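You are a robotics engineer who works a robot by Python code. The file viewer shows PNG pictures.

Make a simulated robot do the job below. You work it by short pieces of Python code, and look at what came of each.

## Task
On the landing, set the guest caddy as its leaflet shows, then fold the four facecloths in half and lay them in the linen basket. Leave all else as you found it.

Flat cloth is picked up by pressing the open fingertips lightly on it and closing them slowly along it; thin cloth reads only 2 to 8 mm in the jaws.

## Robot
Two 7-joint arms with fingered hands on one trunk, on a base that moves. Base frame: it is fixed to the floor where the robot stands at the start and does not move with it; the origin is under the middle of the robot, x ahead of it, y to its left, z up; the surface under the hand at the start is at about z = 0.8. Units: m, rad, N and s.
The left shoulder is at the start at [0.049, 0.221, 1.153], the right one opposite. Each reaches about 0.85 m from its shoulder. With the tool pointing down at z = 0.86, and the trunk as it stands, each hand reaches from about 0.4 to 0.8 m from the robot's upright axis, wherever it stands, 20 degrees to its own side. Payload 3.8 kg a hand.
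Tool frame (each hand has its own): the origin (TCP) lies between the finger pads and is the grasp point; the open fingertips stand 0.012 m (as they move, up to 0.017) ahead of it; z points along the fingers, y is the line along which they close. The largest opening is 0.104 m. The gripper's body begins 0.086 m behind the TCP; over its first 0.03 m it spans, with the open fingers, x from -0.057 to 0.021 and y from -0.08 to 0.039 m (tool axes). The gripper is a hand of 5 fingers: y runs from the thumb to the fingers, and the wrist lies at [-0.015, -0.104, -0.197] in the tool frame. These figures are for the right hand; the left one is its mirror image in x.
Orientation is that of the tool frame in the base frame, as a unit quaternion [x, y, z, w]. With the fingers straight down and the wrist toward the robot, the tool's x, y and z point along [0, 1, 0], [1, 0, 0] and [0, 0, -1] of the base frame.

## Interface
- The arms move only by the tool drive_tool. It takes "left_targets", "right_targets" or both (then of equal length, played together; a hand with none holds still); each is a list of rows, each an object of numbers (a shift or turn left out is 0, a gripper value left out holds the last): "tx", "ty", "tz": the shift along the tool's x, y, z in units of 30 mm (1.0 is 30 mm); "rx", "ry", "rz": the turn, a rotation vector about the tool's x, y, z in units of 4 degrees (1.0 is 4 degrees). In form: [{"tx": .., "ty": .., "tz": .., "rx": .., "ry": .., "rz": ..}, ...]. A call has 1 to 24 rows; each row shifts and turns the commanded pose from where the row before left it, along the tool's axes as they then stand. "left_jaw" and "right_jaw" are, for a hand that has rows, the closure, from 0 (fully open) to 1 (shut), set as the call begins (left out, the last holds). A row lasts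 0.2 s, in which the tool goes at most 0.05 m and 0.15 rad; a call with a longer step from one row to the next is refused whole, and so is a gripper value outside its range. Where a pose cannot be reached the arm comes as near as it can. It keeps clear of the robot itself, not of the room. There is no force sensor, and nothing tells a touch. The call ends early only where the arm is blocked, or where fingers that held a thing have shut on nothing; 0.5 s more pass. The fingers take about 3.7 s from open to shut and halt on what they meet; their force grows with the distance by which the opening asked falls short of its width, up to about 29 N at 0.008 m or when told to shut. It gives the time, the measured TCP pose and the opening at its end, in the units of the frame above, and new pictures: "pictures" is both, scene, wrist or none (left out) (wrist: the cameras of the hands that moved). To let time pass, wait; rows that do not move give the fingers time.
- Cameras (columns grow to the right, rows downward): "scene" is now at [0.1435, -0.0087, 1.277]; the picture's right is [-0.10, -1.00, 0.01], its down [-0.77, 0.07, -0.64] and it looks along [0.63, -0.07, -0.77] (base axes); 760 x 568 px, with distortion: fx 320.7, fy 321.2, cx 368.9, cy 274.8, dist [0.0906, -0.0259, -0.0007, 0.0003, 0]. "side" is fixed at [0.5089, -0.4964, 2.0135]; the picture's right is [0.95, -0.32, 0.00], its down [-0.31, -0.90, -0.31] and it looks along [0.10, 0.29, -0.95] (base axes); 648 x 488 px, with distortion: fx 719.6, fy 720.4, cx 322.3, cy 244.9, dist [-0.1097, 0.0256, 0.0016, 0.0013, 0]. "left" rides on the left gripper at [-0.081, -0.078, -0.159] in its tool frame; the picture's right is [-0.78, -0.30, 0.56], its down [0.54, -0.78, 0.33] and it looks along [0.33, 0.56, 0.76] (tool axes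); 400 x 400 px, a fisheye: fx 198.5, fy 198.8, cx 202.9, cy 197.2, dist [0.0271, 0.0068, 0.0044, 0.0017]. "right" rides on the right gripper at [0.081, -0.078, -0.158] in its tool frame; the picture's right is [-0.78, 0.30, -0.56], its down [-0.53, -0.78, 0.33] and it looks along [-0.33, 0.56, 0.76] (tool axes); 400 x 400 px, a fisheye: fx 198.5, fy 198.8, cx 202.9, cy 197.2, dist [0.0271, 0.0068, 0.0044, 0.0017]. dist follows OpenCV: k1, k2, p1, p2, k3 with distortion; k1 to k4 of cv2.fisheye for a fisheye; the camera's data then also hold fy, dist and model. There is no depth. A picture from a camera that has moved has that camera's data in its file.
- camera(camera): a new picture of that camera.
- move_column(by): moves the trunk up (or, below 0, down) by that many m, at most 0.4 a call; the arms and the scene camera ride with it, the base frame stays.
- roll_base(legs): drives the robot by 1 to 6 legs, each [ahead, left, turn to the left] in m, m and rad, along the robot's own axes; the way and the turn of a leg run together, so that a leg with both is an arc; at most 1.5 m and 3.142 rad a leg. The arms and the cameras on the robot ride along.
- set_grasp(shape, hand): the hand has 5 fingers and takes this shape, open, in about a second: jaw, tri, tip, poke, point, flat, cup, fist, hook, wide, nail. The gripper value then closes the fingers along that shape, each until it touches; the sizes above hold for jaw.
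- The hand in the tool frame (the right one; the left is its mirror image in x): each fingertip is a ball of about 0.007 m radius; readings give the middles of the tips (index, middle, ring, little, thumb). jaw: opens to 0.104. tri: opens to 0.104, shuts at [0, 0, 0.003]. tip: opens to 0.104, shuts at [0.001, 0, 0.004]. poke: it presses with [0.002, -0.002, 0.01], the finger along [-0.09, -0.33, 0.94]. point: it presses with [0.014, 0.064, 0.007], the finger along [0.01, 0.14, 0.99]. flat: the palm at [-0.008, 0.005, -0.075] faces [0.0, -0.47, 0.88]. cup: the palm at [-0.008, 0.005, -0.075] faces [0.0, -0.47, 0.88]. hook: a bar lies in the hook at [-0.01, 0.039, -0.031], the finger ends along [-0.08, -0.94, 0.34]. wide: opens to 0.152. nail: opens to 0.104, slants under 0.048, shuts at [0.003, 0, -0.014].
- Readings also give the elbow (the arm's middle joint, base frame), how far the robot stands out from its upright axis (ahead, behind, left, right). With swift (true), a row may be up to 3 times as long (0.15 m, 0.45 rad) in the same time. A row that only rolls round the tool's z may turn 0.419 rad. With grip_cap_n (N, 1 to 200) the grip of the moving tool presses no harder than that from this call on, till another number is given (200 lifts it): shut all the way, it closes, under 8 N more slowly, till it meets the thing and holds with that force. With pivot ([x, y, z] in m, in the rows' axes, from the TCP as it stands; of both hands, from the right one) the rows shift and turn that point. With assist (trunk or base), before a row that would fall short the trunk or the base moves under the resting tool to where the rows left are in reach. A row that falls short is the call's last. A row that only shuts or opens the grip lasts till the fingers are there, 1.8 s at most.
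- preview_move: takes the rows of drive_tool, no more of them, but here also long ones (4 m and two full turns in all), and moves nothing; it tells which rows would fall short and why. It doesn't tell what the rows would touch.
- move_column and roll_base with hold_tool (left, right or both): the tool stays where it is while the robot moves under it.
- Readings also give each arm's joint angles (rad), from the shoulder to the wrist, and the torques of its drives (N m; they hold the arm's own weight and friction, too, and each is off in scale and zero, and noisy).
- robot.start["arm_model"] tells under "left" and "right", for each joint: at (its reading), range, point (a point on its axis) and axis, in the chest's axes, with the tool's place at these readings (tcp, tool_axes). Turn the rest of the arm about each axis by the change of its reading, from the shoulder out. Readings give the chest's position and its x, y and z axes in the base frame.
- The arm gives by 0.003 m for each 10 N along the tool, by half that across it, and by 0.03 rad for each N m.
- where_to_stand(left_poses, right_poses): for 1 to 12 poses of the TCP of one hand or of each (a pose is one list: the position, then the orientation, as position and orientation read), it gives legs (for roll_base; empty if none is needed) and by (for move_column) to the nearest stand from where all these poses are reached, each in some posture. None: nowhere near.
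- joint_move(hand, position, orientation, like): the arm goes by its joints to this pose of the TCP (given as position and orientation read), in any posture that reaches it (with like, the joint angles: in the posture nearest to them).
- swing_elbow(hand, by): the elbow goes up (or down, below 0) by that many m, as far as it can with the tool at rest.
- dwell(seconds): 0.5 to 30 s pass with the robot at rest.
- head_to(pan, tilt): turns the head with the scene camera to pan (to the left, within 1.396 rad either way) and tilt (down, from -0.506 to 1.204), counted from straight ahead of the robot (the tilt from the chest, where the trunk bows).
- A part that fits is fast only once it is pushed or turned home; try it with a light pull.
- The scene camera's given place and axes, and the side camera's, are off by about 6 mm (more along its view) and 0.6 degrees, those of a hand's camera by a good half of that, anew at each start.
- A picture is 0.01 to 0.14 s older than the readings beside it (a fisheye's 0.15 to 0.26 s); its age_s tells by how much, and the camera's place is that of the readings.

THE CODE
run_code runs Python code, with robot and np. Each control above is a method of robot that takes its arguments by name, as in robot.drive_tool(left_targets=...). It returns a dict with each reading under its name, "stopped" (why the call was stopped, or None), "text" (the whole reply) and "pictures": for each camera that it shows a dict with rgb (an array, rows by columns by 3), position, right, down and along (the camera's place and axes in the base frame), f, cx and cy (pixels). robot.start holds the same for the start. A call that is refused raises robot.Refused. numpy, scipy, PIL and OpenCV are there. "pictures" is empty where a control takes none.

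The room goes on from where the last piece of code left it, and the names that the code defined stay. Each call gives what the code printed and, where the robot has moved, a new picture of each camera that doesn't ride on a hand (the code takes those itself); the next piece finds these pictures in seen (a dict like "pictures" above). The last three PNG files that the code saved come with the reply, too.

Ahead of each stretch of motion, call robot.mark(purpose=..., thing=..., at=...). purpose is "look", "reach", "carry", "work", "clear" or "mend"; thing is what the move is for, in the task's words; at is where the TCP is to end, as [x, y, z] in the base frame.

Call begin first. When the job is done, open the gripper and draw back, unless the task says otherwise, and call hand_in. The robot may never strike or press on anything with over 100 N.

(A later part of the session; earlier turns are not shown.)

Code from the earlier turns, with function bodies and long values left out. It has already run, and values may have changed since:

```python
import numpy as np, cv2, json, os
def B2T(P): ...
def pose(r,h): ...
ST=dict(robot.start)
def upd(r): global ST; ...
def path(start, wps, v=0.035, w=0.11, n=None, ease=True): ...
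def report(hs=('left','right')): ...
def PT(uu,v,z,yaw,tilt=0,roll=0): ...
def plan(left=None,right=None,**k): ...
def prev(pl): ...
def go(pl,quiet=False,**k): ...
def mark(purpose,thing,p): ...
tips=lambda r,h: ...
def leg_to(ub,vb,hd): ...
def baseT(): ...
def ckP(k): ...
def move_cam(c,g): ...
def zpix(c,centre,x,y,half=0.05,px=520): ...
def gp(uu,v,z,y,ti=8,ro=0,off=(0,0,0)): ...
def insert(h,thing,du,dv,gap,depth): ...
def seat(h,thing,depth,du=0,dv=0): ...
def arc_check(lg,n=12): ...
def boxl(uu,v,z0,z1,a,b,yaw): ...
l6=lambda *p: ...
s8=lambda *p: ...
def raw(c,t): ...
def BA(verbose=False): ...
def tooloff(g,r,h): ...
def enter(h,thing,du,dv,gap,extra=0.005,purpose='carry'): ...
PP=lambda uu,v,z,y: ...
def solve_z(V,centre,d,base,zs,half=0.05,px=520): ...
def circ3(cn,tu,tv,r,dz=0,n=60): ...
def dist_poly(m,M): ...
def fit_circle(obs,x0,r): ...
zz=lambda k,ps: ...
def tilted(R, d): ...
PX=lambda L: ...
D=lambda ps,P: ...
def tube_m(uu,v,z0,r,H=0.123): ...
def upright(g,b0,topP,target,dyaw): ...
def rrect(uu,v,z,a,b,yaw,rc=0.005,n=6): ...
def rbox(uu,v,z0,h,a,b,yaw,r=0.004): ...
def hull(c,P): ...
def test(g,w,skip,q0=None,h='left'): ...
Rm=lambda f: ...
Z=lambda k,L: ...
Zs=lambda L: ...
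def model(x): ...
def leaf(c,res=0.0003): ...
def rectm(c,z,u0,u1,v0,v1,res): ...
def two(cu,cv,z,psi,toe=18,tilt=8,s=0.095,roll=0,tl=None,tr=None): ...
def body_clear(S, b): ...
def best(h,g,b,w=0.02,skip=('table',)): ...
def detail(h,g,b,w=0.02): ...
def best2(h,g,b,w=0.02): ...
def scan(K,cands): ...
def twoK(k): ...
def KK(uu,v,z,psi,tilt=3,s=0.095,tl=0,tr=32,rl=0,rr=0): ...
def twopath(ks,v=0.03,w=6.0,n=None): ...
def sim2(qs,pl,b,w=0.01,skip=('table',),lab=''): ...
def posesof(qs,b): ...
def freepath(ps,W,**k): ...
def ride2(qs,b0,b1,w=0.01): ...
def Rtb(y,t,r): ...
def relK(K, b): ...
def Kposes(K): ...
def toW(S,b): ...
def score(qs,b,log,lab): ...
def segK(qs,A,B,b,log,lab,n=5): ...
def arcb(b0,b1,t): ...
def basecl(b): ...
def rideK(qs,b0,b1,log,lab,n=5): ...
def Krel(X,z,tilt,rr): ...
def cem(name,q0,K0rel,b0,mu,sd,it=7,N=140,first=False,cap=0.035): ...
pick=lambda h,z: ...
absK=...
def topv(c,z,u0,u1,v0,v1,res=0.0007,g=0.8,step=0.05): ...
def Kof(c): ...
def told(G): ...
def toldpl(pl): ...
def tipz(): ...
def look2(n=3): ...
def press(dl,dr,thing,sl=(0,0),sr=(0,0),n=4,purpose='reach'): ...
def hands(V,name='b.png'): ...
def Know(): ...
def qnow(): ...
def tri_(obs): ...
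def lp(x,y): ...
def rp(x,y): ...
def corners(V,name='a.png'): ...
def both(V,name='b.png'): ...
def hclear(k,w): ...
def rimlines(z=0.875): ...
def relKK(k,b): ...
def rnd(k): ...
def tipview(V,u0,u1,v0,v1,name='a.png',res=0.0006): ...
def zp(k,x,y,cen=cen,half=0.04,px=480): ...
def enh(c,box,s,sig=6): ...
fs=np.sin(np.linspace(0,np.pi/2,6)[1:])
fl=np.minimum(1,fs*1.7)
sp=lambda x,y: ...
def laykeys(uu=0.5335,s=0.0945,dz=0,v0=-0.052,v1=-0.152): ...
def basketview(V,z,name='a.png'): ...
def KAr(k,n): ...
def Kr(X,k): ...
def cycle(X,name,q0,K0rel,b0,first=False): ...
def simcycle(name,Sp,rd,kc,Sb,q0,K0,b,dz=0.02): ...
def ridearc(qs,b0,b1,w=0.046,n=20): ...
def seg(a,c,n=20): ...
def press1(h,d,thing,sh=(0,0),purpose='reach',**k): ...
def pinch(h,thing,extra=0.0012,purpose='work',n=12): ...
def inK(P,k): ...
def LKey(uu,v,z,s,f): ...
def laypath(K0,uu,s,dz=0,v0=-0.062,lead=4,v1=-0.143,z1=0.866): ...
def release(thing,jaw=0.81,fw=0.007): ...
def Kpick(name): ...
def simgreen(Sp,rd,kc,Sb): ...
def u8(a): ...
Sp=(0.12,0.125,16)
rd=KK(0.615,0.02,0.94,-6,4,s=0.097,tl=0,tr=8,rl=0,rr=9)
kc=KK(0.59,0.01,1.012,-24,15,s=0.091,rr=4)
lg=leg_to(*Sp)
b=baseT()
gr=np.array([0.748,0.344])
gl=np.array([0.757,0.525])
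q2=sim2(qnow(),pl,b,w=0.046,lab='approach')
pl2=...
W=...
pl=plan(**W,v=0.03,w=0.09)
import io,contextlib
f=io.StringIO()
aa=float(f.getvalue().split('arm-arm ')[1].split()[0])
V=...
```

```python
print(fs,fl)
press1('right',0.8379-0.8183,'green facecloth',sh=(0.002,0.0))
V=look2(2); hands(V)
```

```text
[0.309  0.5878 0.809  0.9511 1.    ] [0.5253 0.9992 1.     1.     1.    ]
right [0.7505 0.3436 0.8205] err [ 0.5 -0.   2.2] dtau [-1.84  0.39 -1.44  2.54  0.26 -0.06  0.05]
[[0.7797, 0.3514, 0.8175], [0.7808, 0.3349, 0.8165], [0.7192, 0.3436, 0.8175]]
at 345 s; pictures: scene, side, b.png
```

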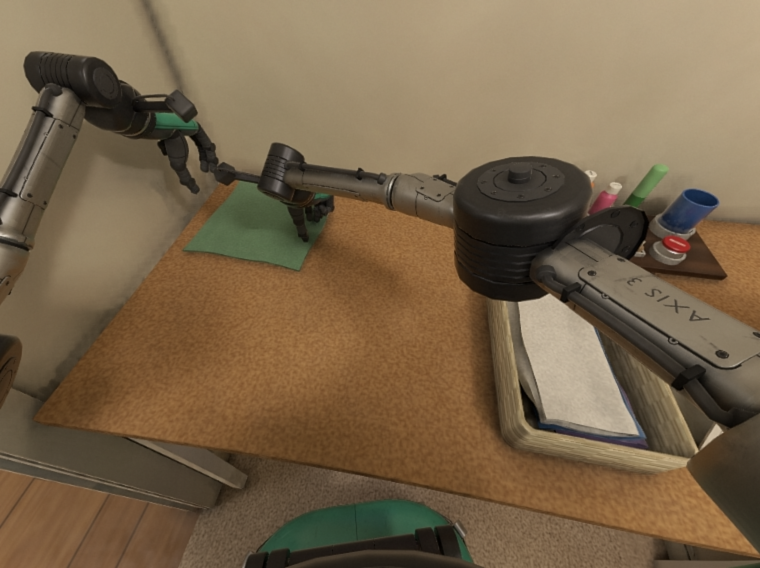

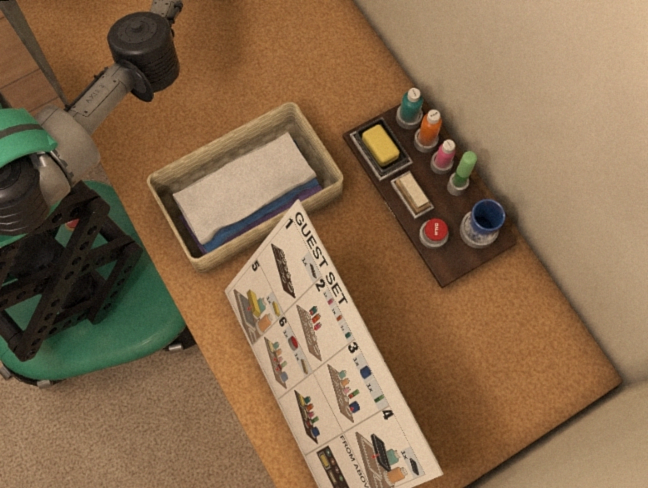

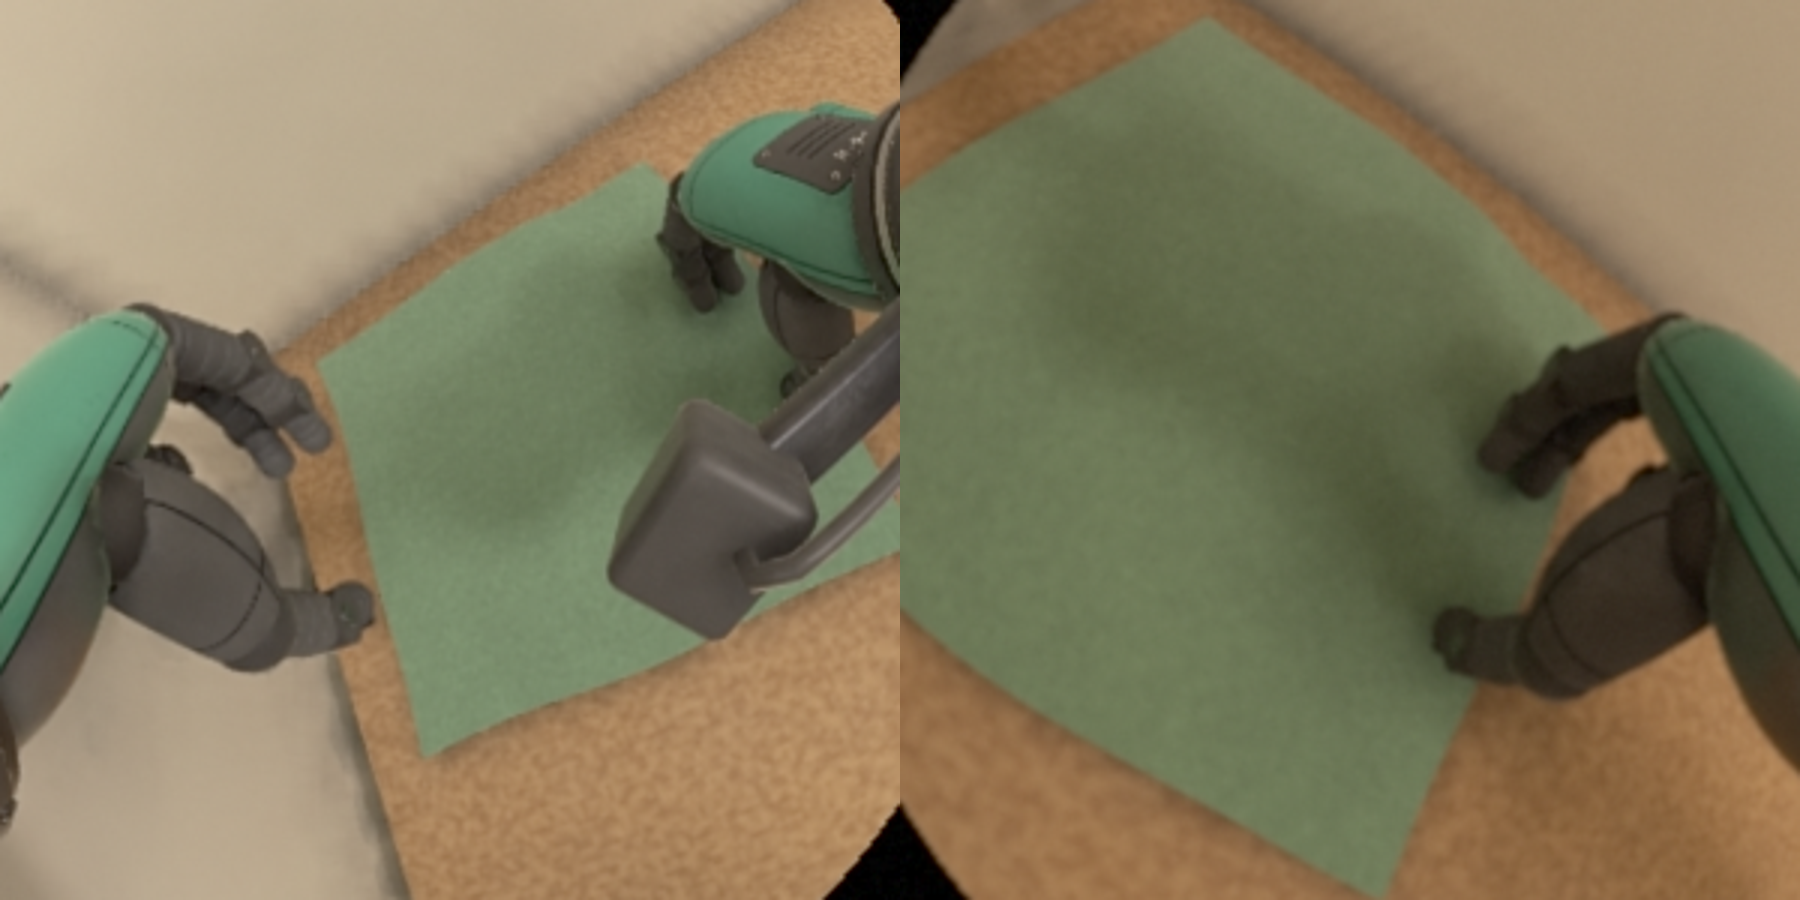

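```python
pinch('right','green facecloth',extra=0.0007)
V=look2(3); tipview(V,0.60,0.92,0.27,0.62,res=0.00065); hands(V)
```

```text
right uvz [0.7503 0.3447 0.8194] yaw,tilt,roll [-0.   1.1 -0. ] w 0.0026 q [1.532, -0.127, -1.772, 0.723, 0.916, -1.1, 1.365] elbow [0.477 0.056 1.095]
stopped None t 349.6 base [0.0897, 0.1475, 0.47] chest [0.097, 0.1521, 1.1557] [0.8823, 0.4503, -0.1368]
[[0.0045, -0.0005, 0.0032], [-0.0099, -0.0007, 0.002], [-0.0253, -0.0052, -0.0655], [-0.0371, -0.0049, -0.0712], [-0.0018, -0.0163, 0.002]]
at 350 s; pictures: scene, side, a.png, b.png
```

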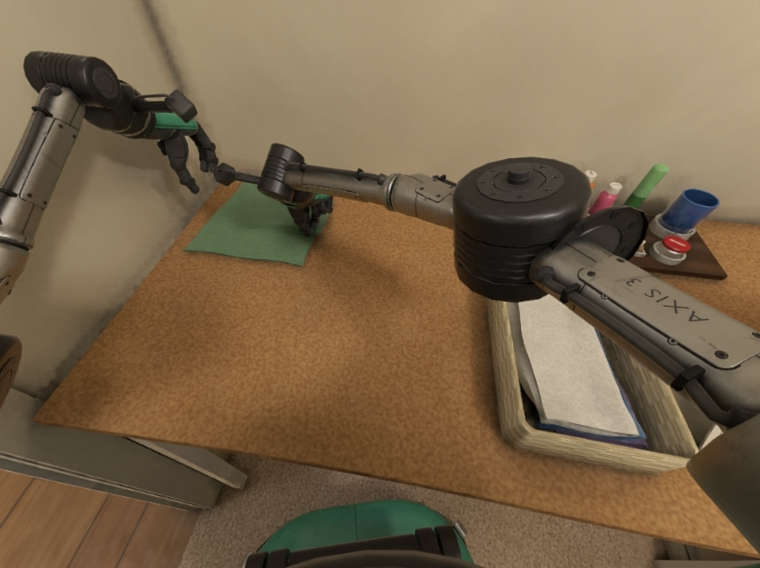

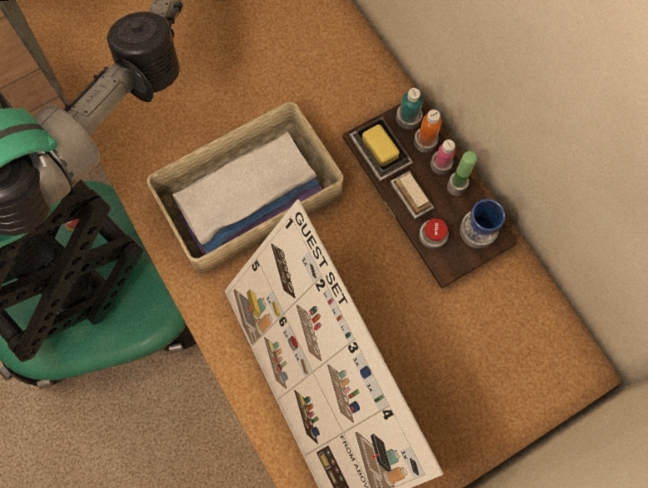

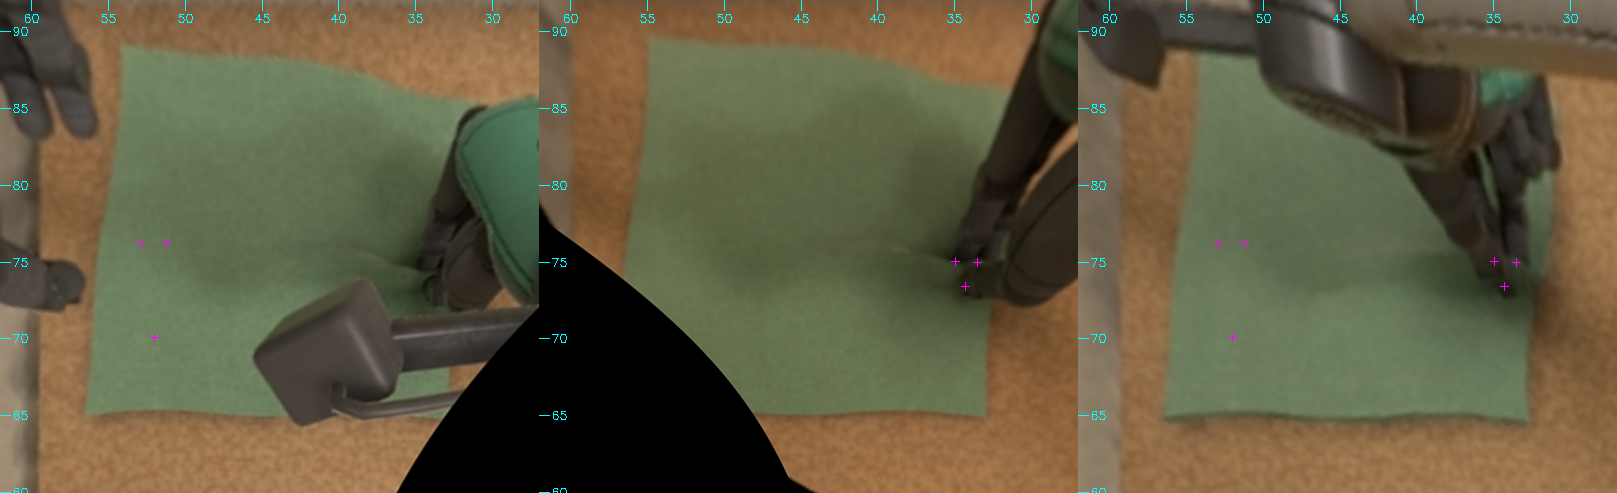

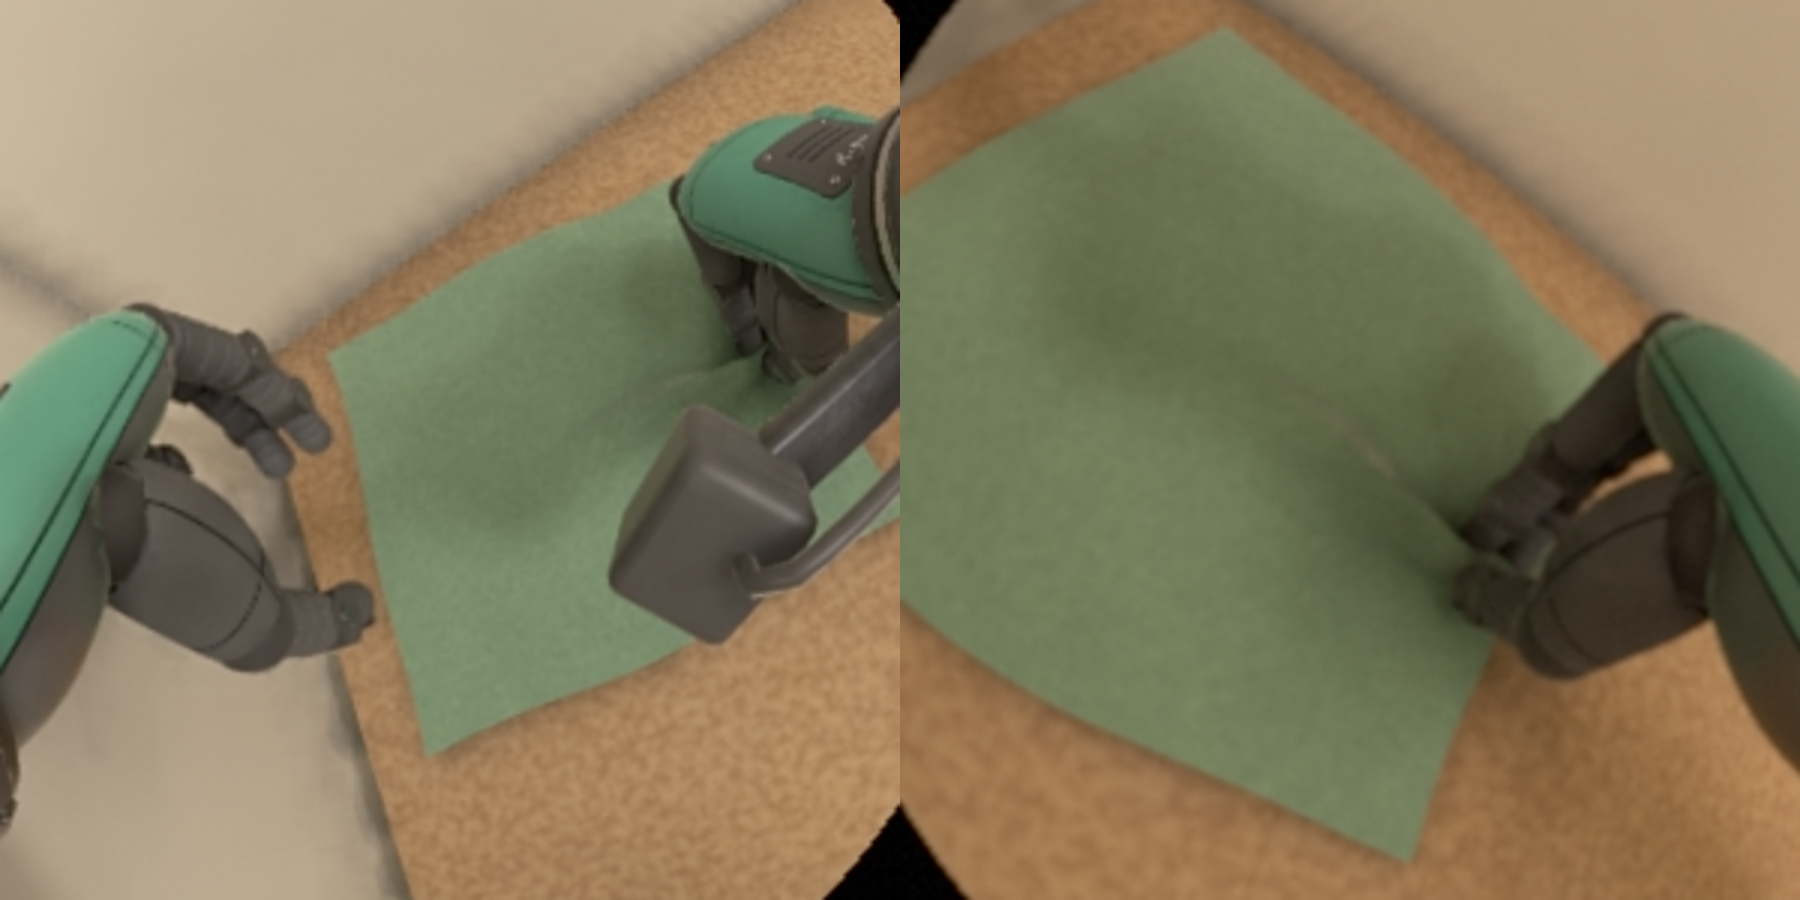

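```python
pr=B2T(pose(ST,'right')[0]); gl=np.array([0.759,0.522])
Rr=PT(pr[0],pr[1],0.834,9.5,1,12)
W={'left':[PT(gl[0]-0.012,gl[1],0.885,0,1.5,0),PT(gl[0],gl[1],0.832,-0.5,1,0)],'right':[PT(pr[0],pr[1],0.829,6,1,8),Rr]}
pl={'left':path(pose(ST,'left'),W['left'],n=7),'right':path(pose(ST,'right'),[Rr],n=5)+[Rr]*2}
f=io.StringIO()
with contextlib.redirect_stdout(f): sim2(qnow(),pl,b,w=0.046,lab='approach')
print(f.getvalue()); aa=float(f.getvalue().split('arm-arm ')[1].split()[0]); prev(pl)
if aa>=0.015:
    mark('reach','green facecloth',pl['left'][-1][0]); go(pl)
    V=look2(3); tipview(V,0.60,0.92,0.27,0.62,res=0.00065); both(V)
    print(B2T(tips(ST,'left'))[[0,1,4]].round(4))
```

```text
approach n 7 arm-arm 0.020
    l (0.0247, 'wallL', 51, 0) body 0.042 err 0.0000 lim (0.72, 2) q2max 0.41 [ 1.06  0.32 -0.46  0.91  0.64 -1.06 -0.13] elb [0.33 0.49 1.  ] reach 0.58
    r (0.1275, 'wallB', 7, 4) body 0.015 err 0.0000 lim (0.31, 2) q2max 0.12 [ 1.54  0.12 -1.72  1.03  0.92 -0.89  1.36] elb [ 0.5  -0.01  1.1 ] reach 0.57

every row is in reach
left uvz [0.7594 0.5211 0.8313] yaw,tilt,roll [-0.5  0.9 -0.2] w 0.0442 q [1.073, 0.307, -0.459, 0.888, 0.639, -1.059, -0.138] elbow [0.328 0.485 1.005]
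right uvz [0.7502 0.3437 0.832 ] yaw,tilt,roll [ 9.5  1.  11.9] w 0.0026 q [1.48, 0.124, -1.613, 1.019, 0.848, -0.929, 1.307] elbow [ 0.499 -0.013  1.084]
stopped None t 351.4 base [0.0897, 0.1475, 0.47] chest [0.0972, 0.152, 1.1562] [0.8824, 0.4503, -0.1366]
[[0.7894 0.512  0.8279]
 [0.79   0.529  0.8274]
 [0.7288 0.5212 0.8285]]
at 351 s; pictures: scene, side, a.png, b.png
```

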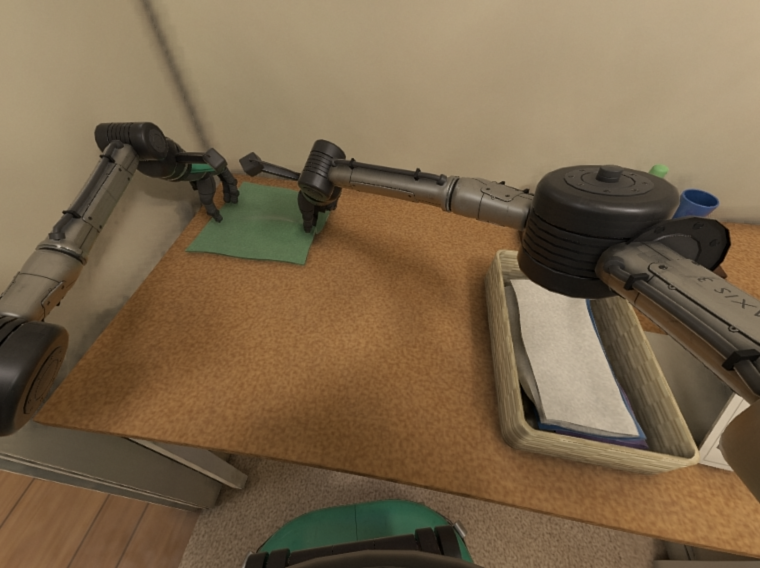

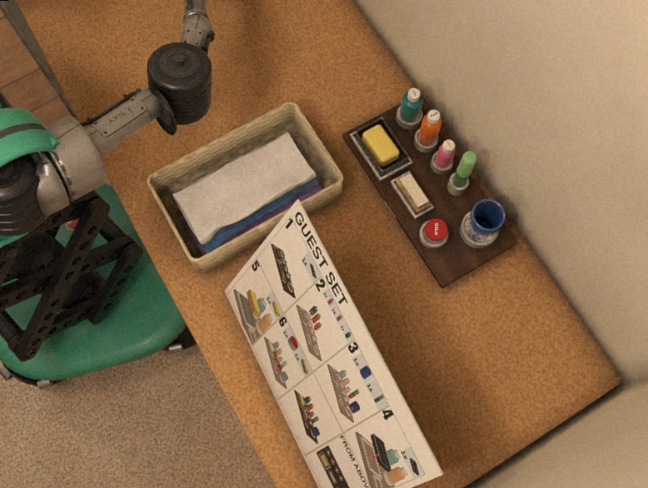

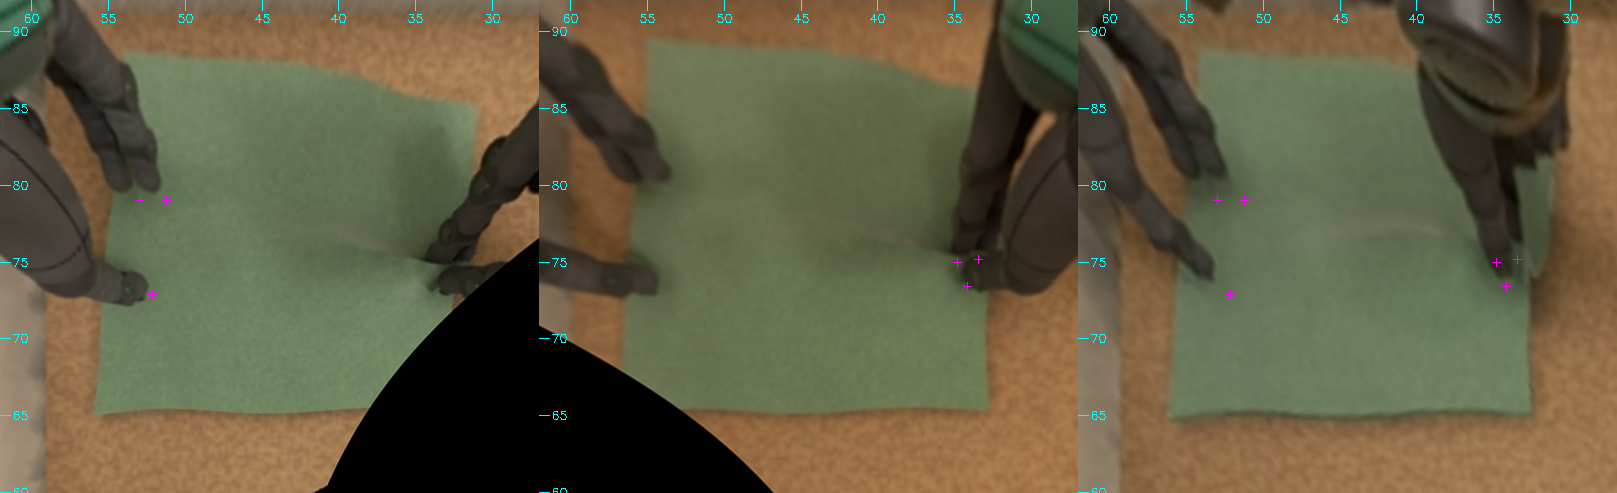

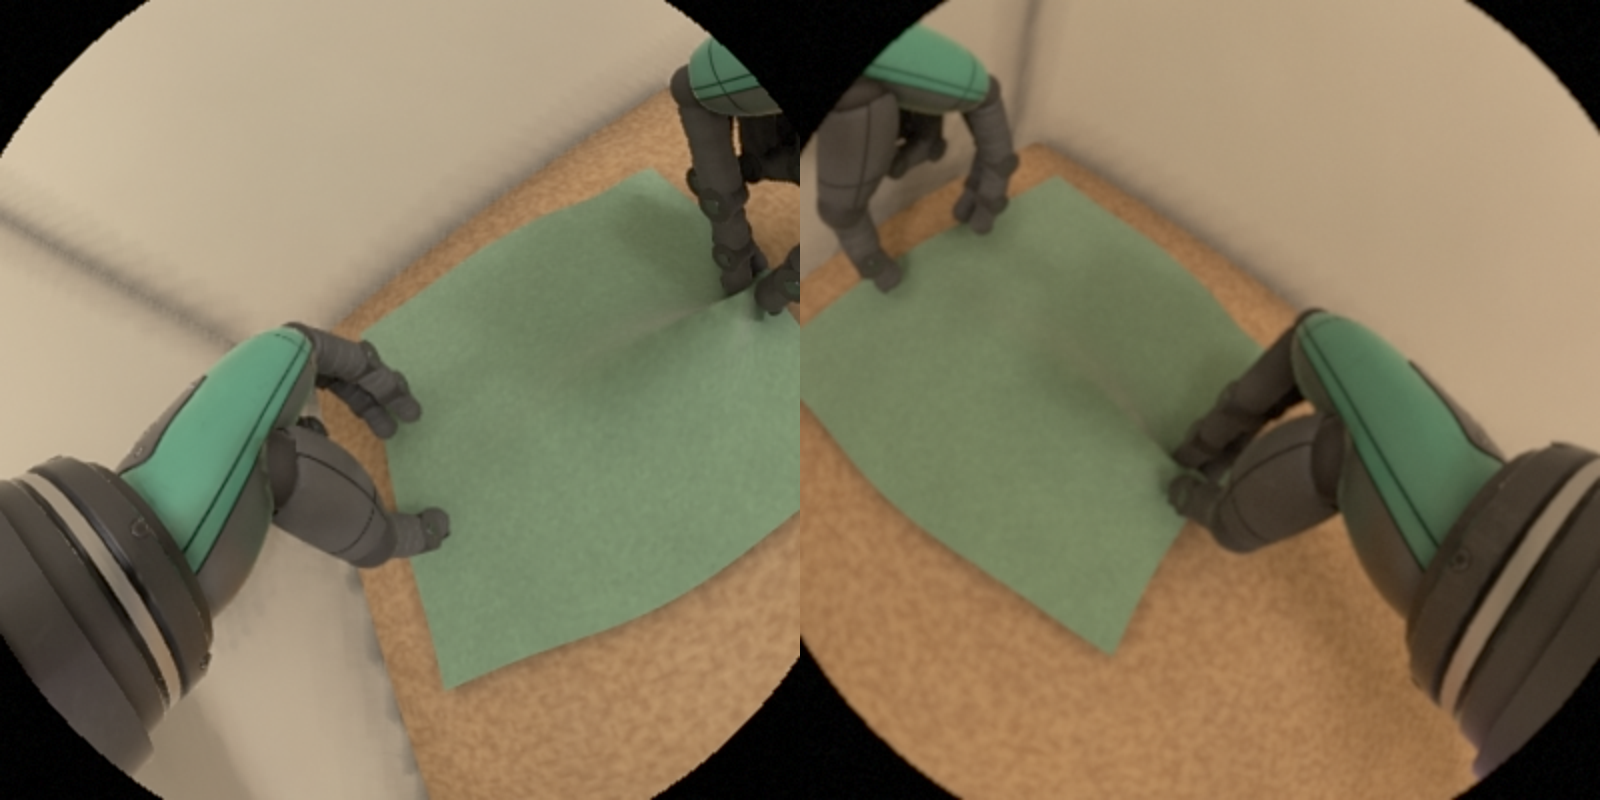

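```python
press1('left',0.8313-0.8118,'green facecloth',sh=(-0.0017,-0.0025))
V=look2(2); hands(V)
```

```text
left [0.7579 0.5189 0.8139] err [0.3 0.3 2.1] dtau [-1.37 -0.45 -0.47 -1.01  0.01 -0.23 -0.06]
[[0.788, 0.5098, 0.8105], [0.7886, 0.5268, 0.8101], [0.7274, 0.5189, 0.8111]]
at 353 s; pictures: scene, side, b.png
```

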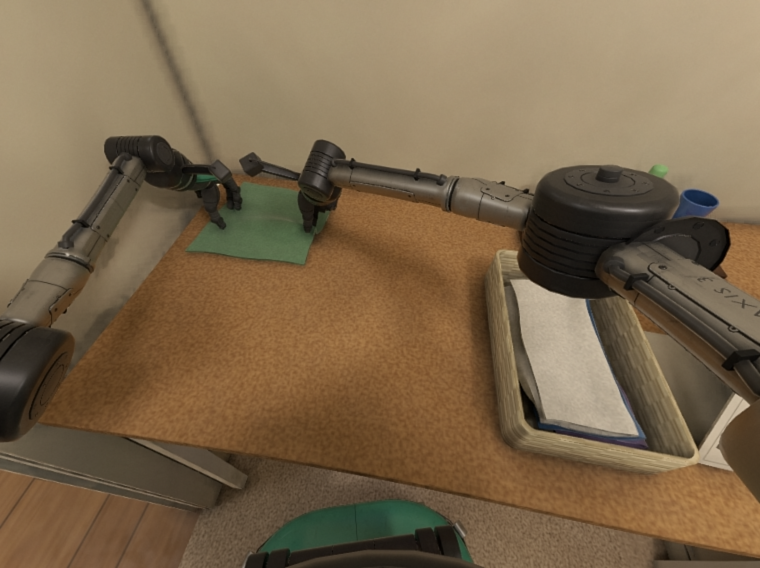

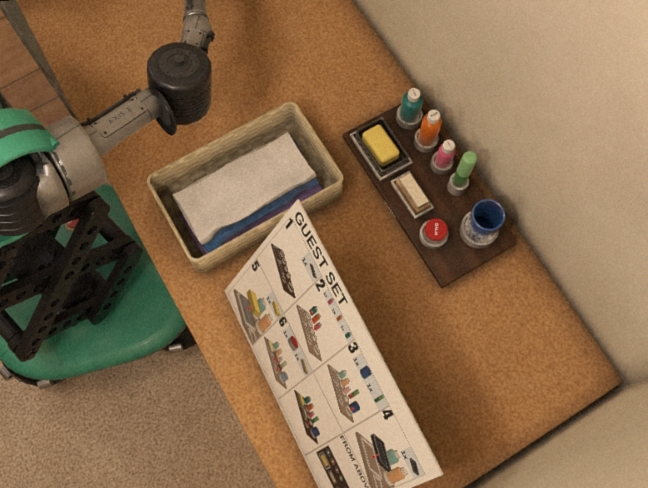

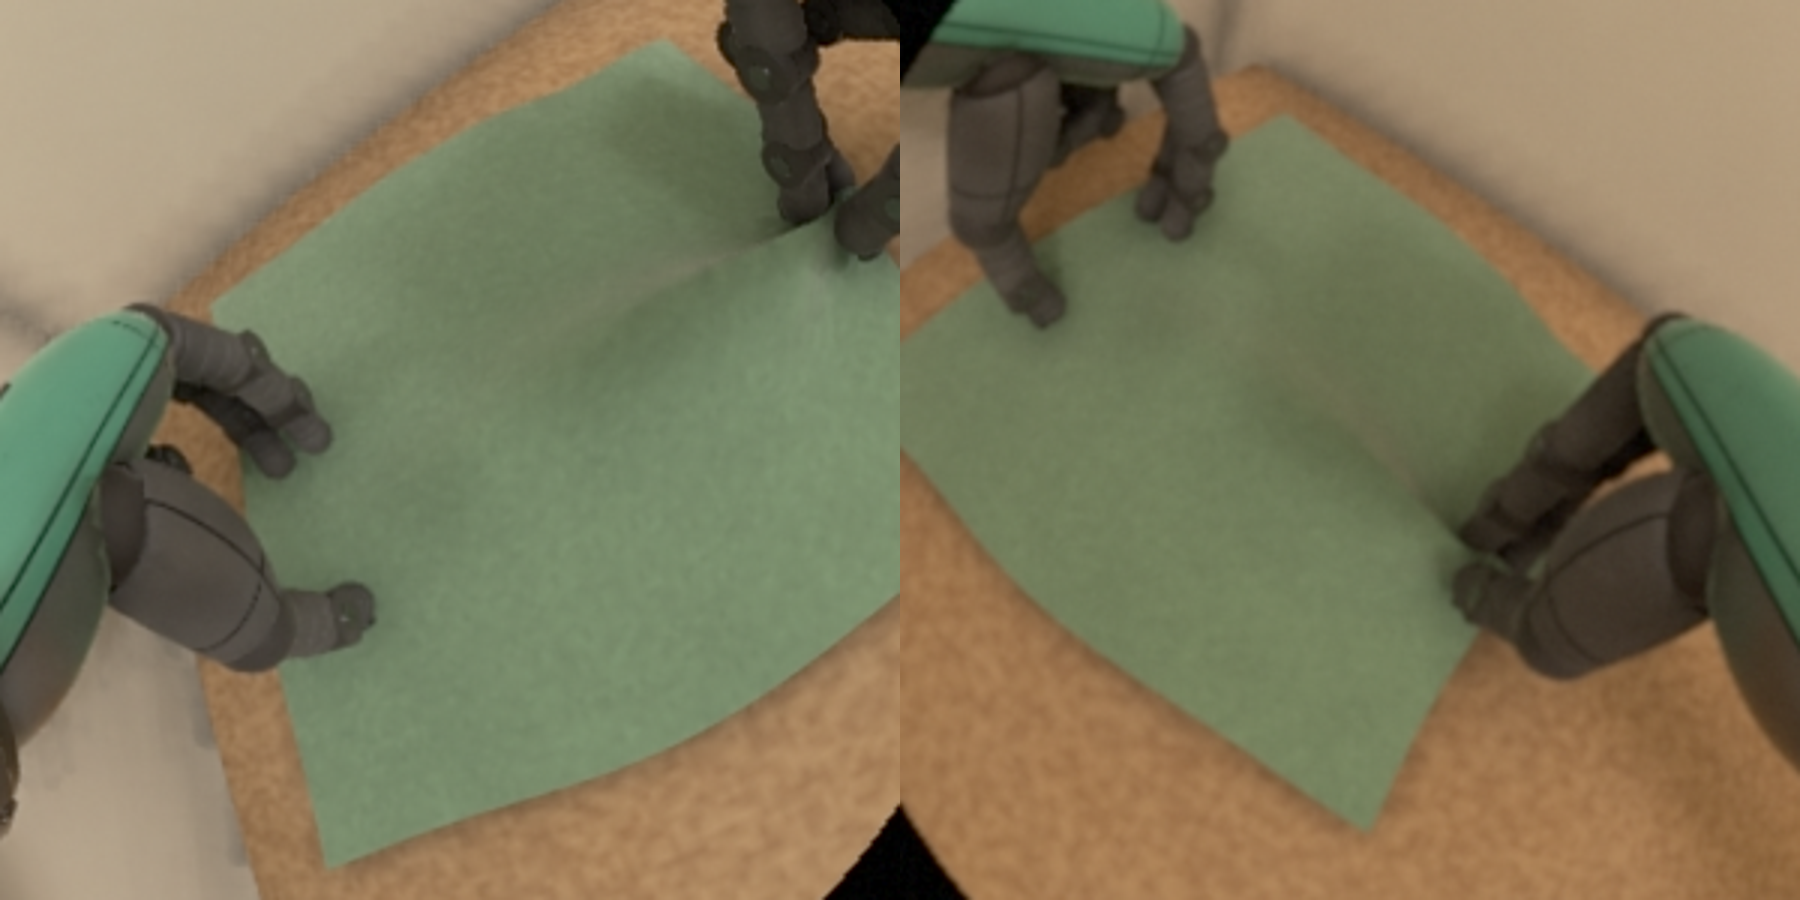

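```python
pinch('left','green facecloth',extra=0.001)
V=look2(3); tipview(V,0.60,0.92,0.27,0.62,res=0.00065); hands(V)
print(B2T(tips(ST,'left'))[[0,1,4]].round(4),B2T(tips(ST,'right'))[[0,1,4]].round(4)); print(rnd(Know()))
```

```text
left uvz [0.7578 0.519  0.8139] yaw,tilt,roll [-0.5  1.  -0.1] w 0.0 q [1.052, 0.298, -0.461, 0.869, 0.634, -1.021, -0.145] elbow [0.325 0.482 1.   ]
stopped None t 356.1 base [0.0897, 0.1475, 0.47] chest [0.0968, 0.1516, 1.1562] [0.8824, 0.4504, -0.1361]
[[-0.0108, 0.0006, 0.0036], [0.007, 0.0024, 0.0034], [0.0251, -0.0069, -0.0627], [0.0355, -0.0085, -0.0682], [-0.0002, -0.014, 0.0043]]
[[0.7583 0.5082 0.8103]
 [0.7603 0.526  0.8105]
 [0.7438 0.5189 0.8094]] [[0.7493 0.3481 0.8299]
 [0.7507 0.3344 0.8283]
 [0.7336 0.3414 0.83  ]]
{'u': 0.754, 'v': 0.43, 'z': 0.823, 'psi': -4.153, 'tilt': 1.0, 's': 0.089, 'tl': -3.653, 'tr': 13.653, 'rl': 0.1, 'rr': 11.9}
at 356 s; pictures: scene, side, a.png, b.png
```

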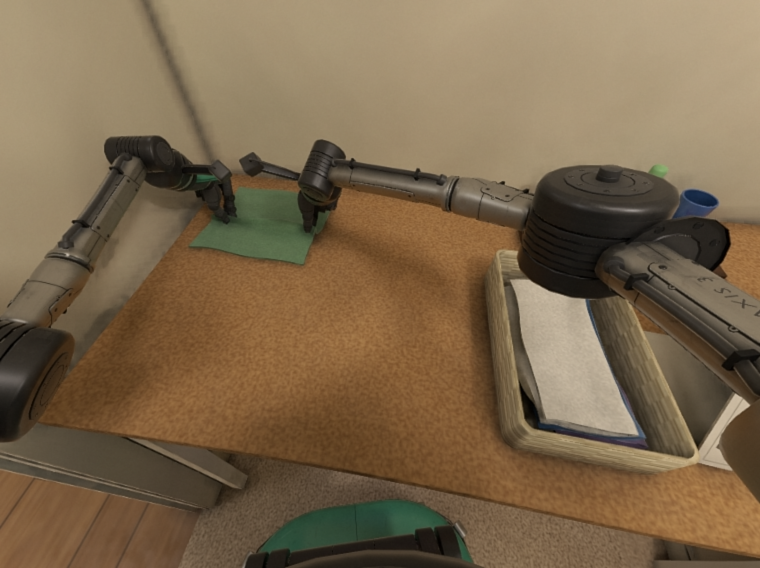

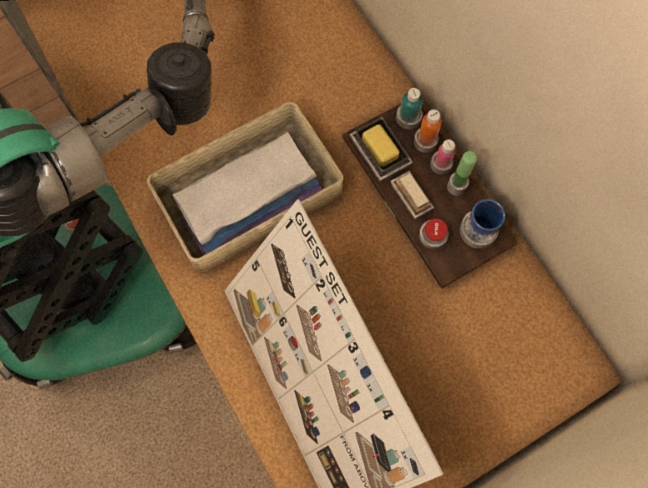

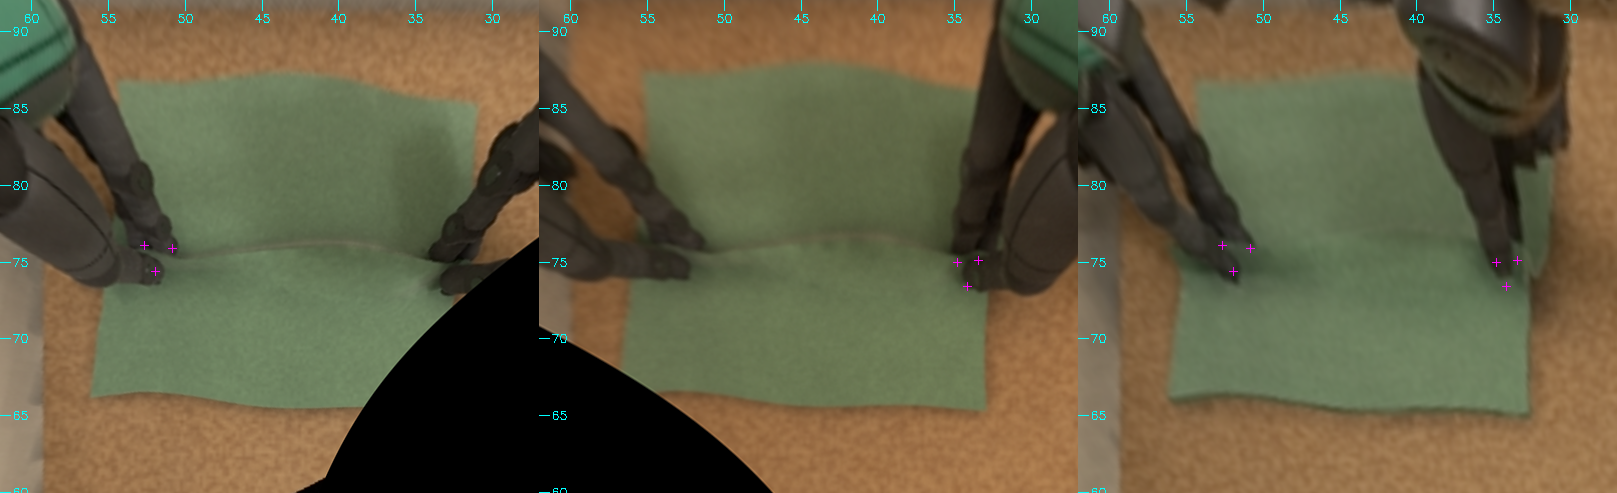

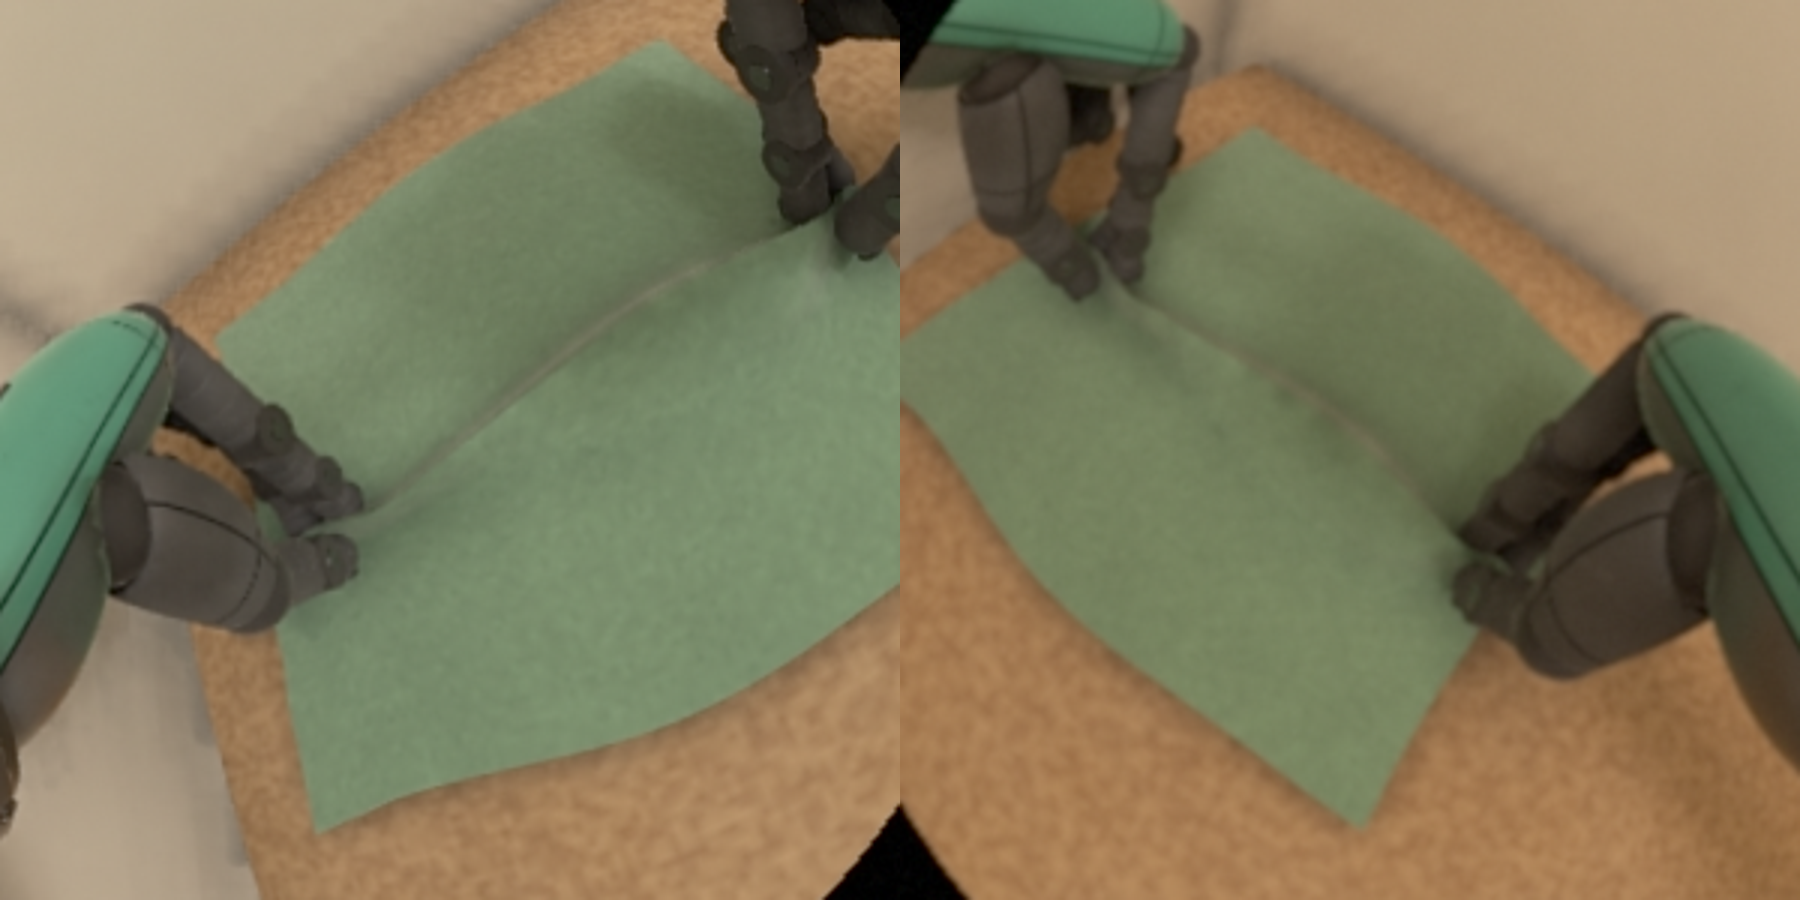

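```python
def blend(pl,n=None):
    G0=told(twoK(Know())); out={}
    for h,P in pl.items():
        d=pose(ST,h)[0]-G0[h][0]; m=n or len(P)
        out[h]=[(p+d*max(0,1-(i+1)/m),R) for i,(p,R) in enumerate(P)]
    return out
K0=Know(); Kc=absK(kc,b); Kc['s']=0.0895
Ka=dict(K0,z=0.85,u=K0['u']-0.003,v=K0['v']-0.003,tr=16,rr=11,tilt=1.5,s=0.089)
pl=blend(toldpl(twopath([K0,Ka],v=0.012,w=4)))
print([B2T(p[0]).round(3).tolist() for p in pl['left']]); sim2(qnow(),pl,b,lab='lift')
mark('work','green facecloth',pl['left'][-1][0]); go(pl)
V=look2(2); hands(V)
```

```text
[[0.757, 0.519, 0.818], [0.757, 0.518, 0.827], [0.756, 0.517, 0.836], [0.755, 0.516, 0.843], [0.755, 0.516, 0.847]]
lift n 5 arm-arm 0.023
    l (0.0314, 'wallL', 41, 0) body 0.041 err 0.0000 lim (0.71, 2) q2max 0.33 [ 1.04  0.33 -0.45  1.    0.63 -1.1  -0.09] elb [0.32 0.49 1.  ] reach 0.57
    r (0.1355, 'bL', 51, 0) body 0.028 err 0.0000 lim (0.53, 2) q2max 0.16 [ 1.51  0.16 -1.61  1.1   0.86 -0.96  1.28] elb [ 0.51 -0.02  1.09] reach 0.56
left uvz [0.7545 0.5159 0.8451] yaw,tilt,roll [-0.5  1.3 -0.1] w 0.0 q [1.051, 0.326, -0.454, 0.977, 0.627, -1.103, -0.099] elbow [0.321 0.489 1.001]
right uvz [0.7472 0.3412 0.8537] yaw,tilt,roll [11.8  1.5 11.3] w 0.0026 q [1.508, 0.162, -1.597, 1.089, 0.864, -0.958, 1.271] elbow [ 0.503 -0.023  1.092]
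stopped None t 357.6 base [0.0897, 0.1475, 0.47] chest [0.0973, 0.152, 1.1562] [0.8823, 0.4503, -0.1367]
at 358 s; pictures: scene, side, b.png
```

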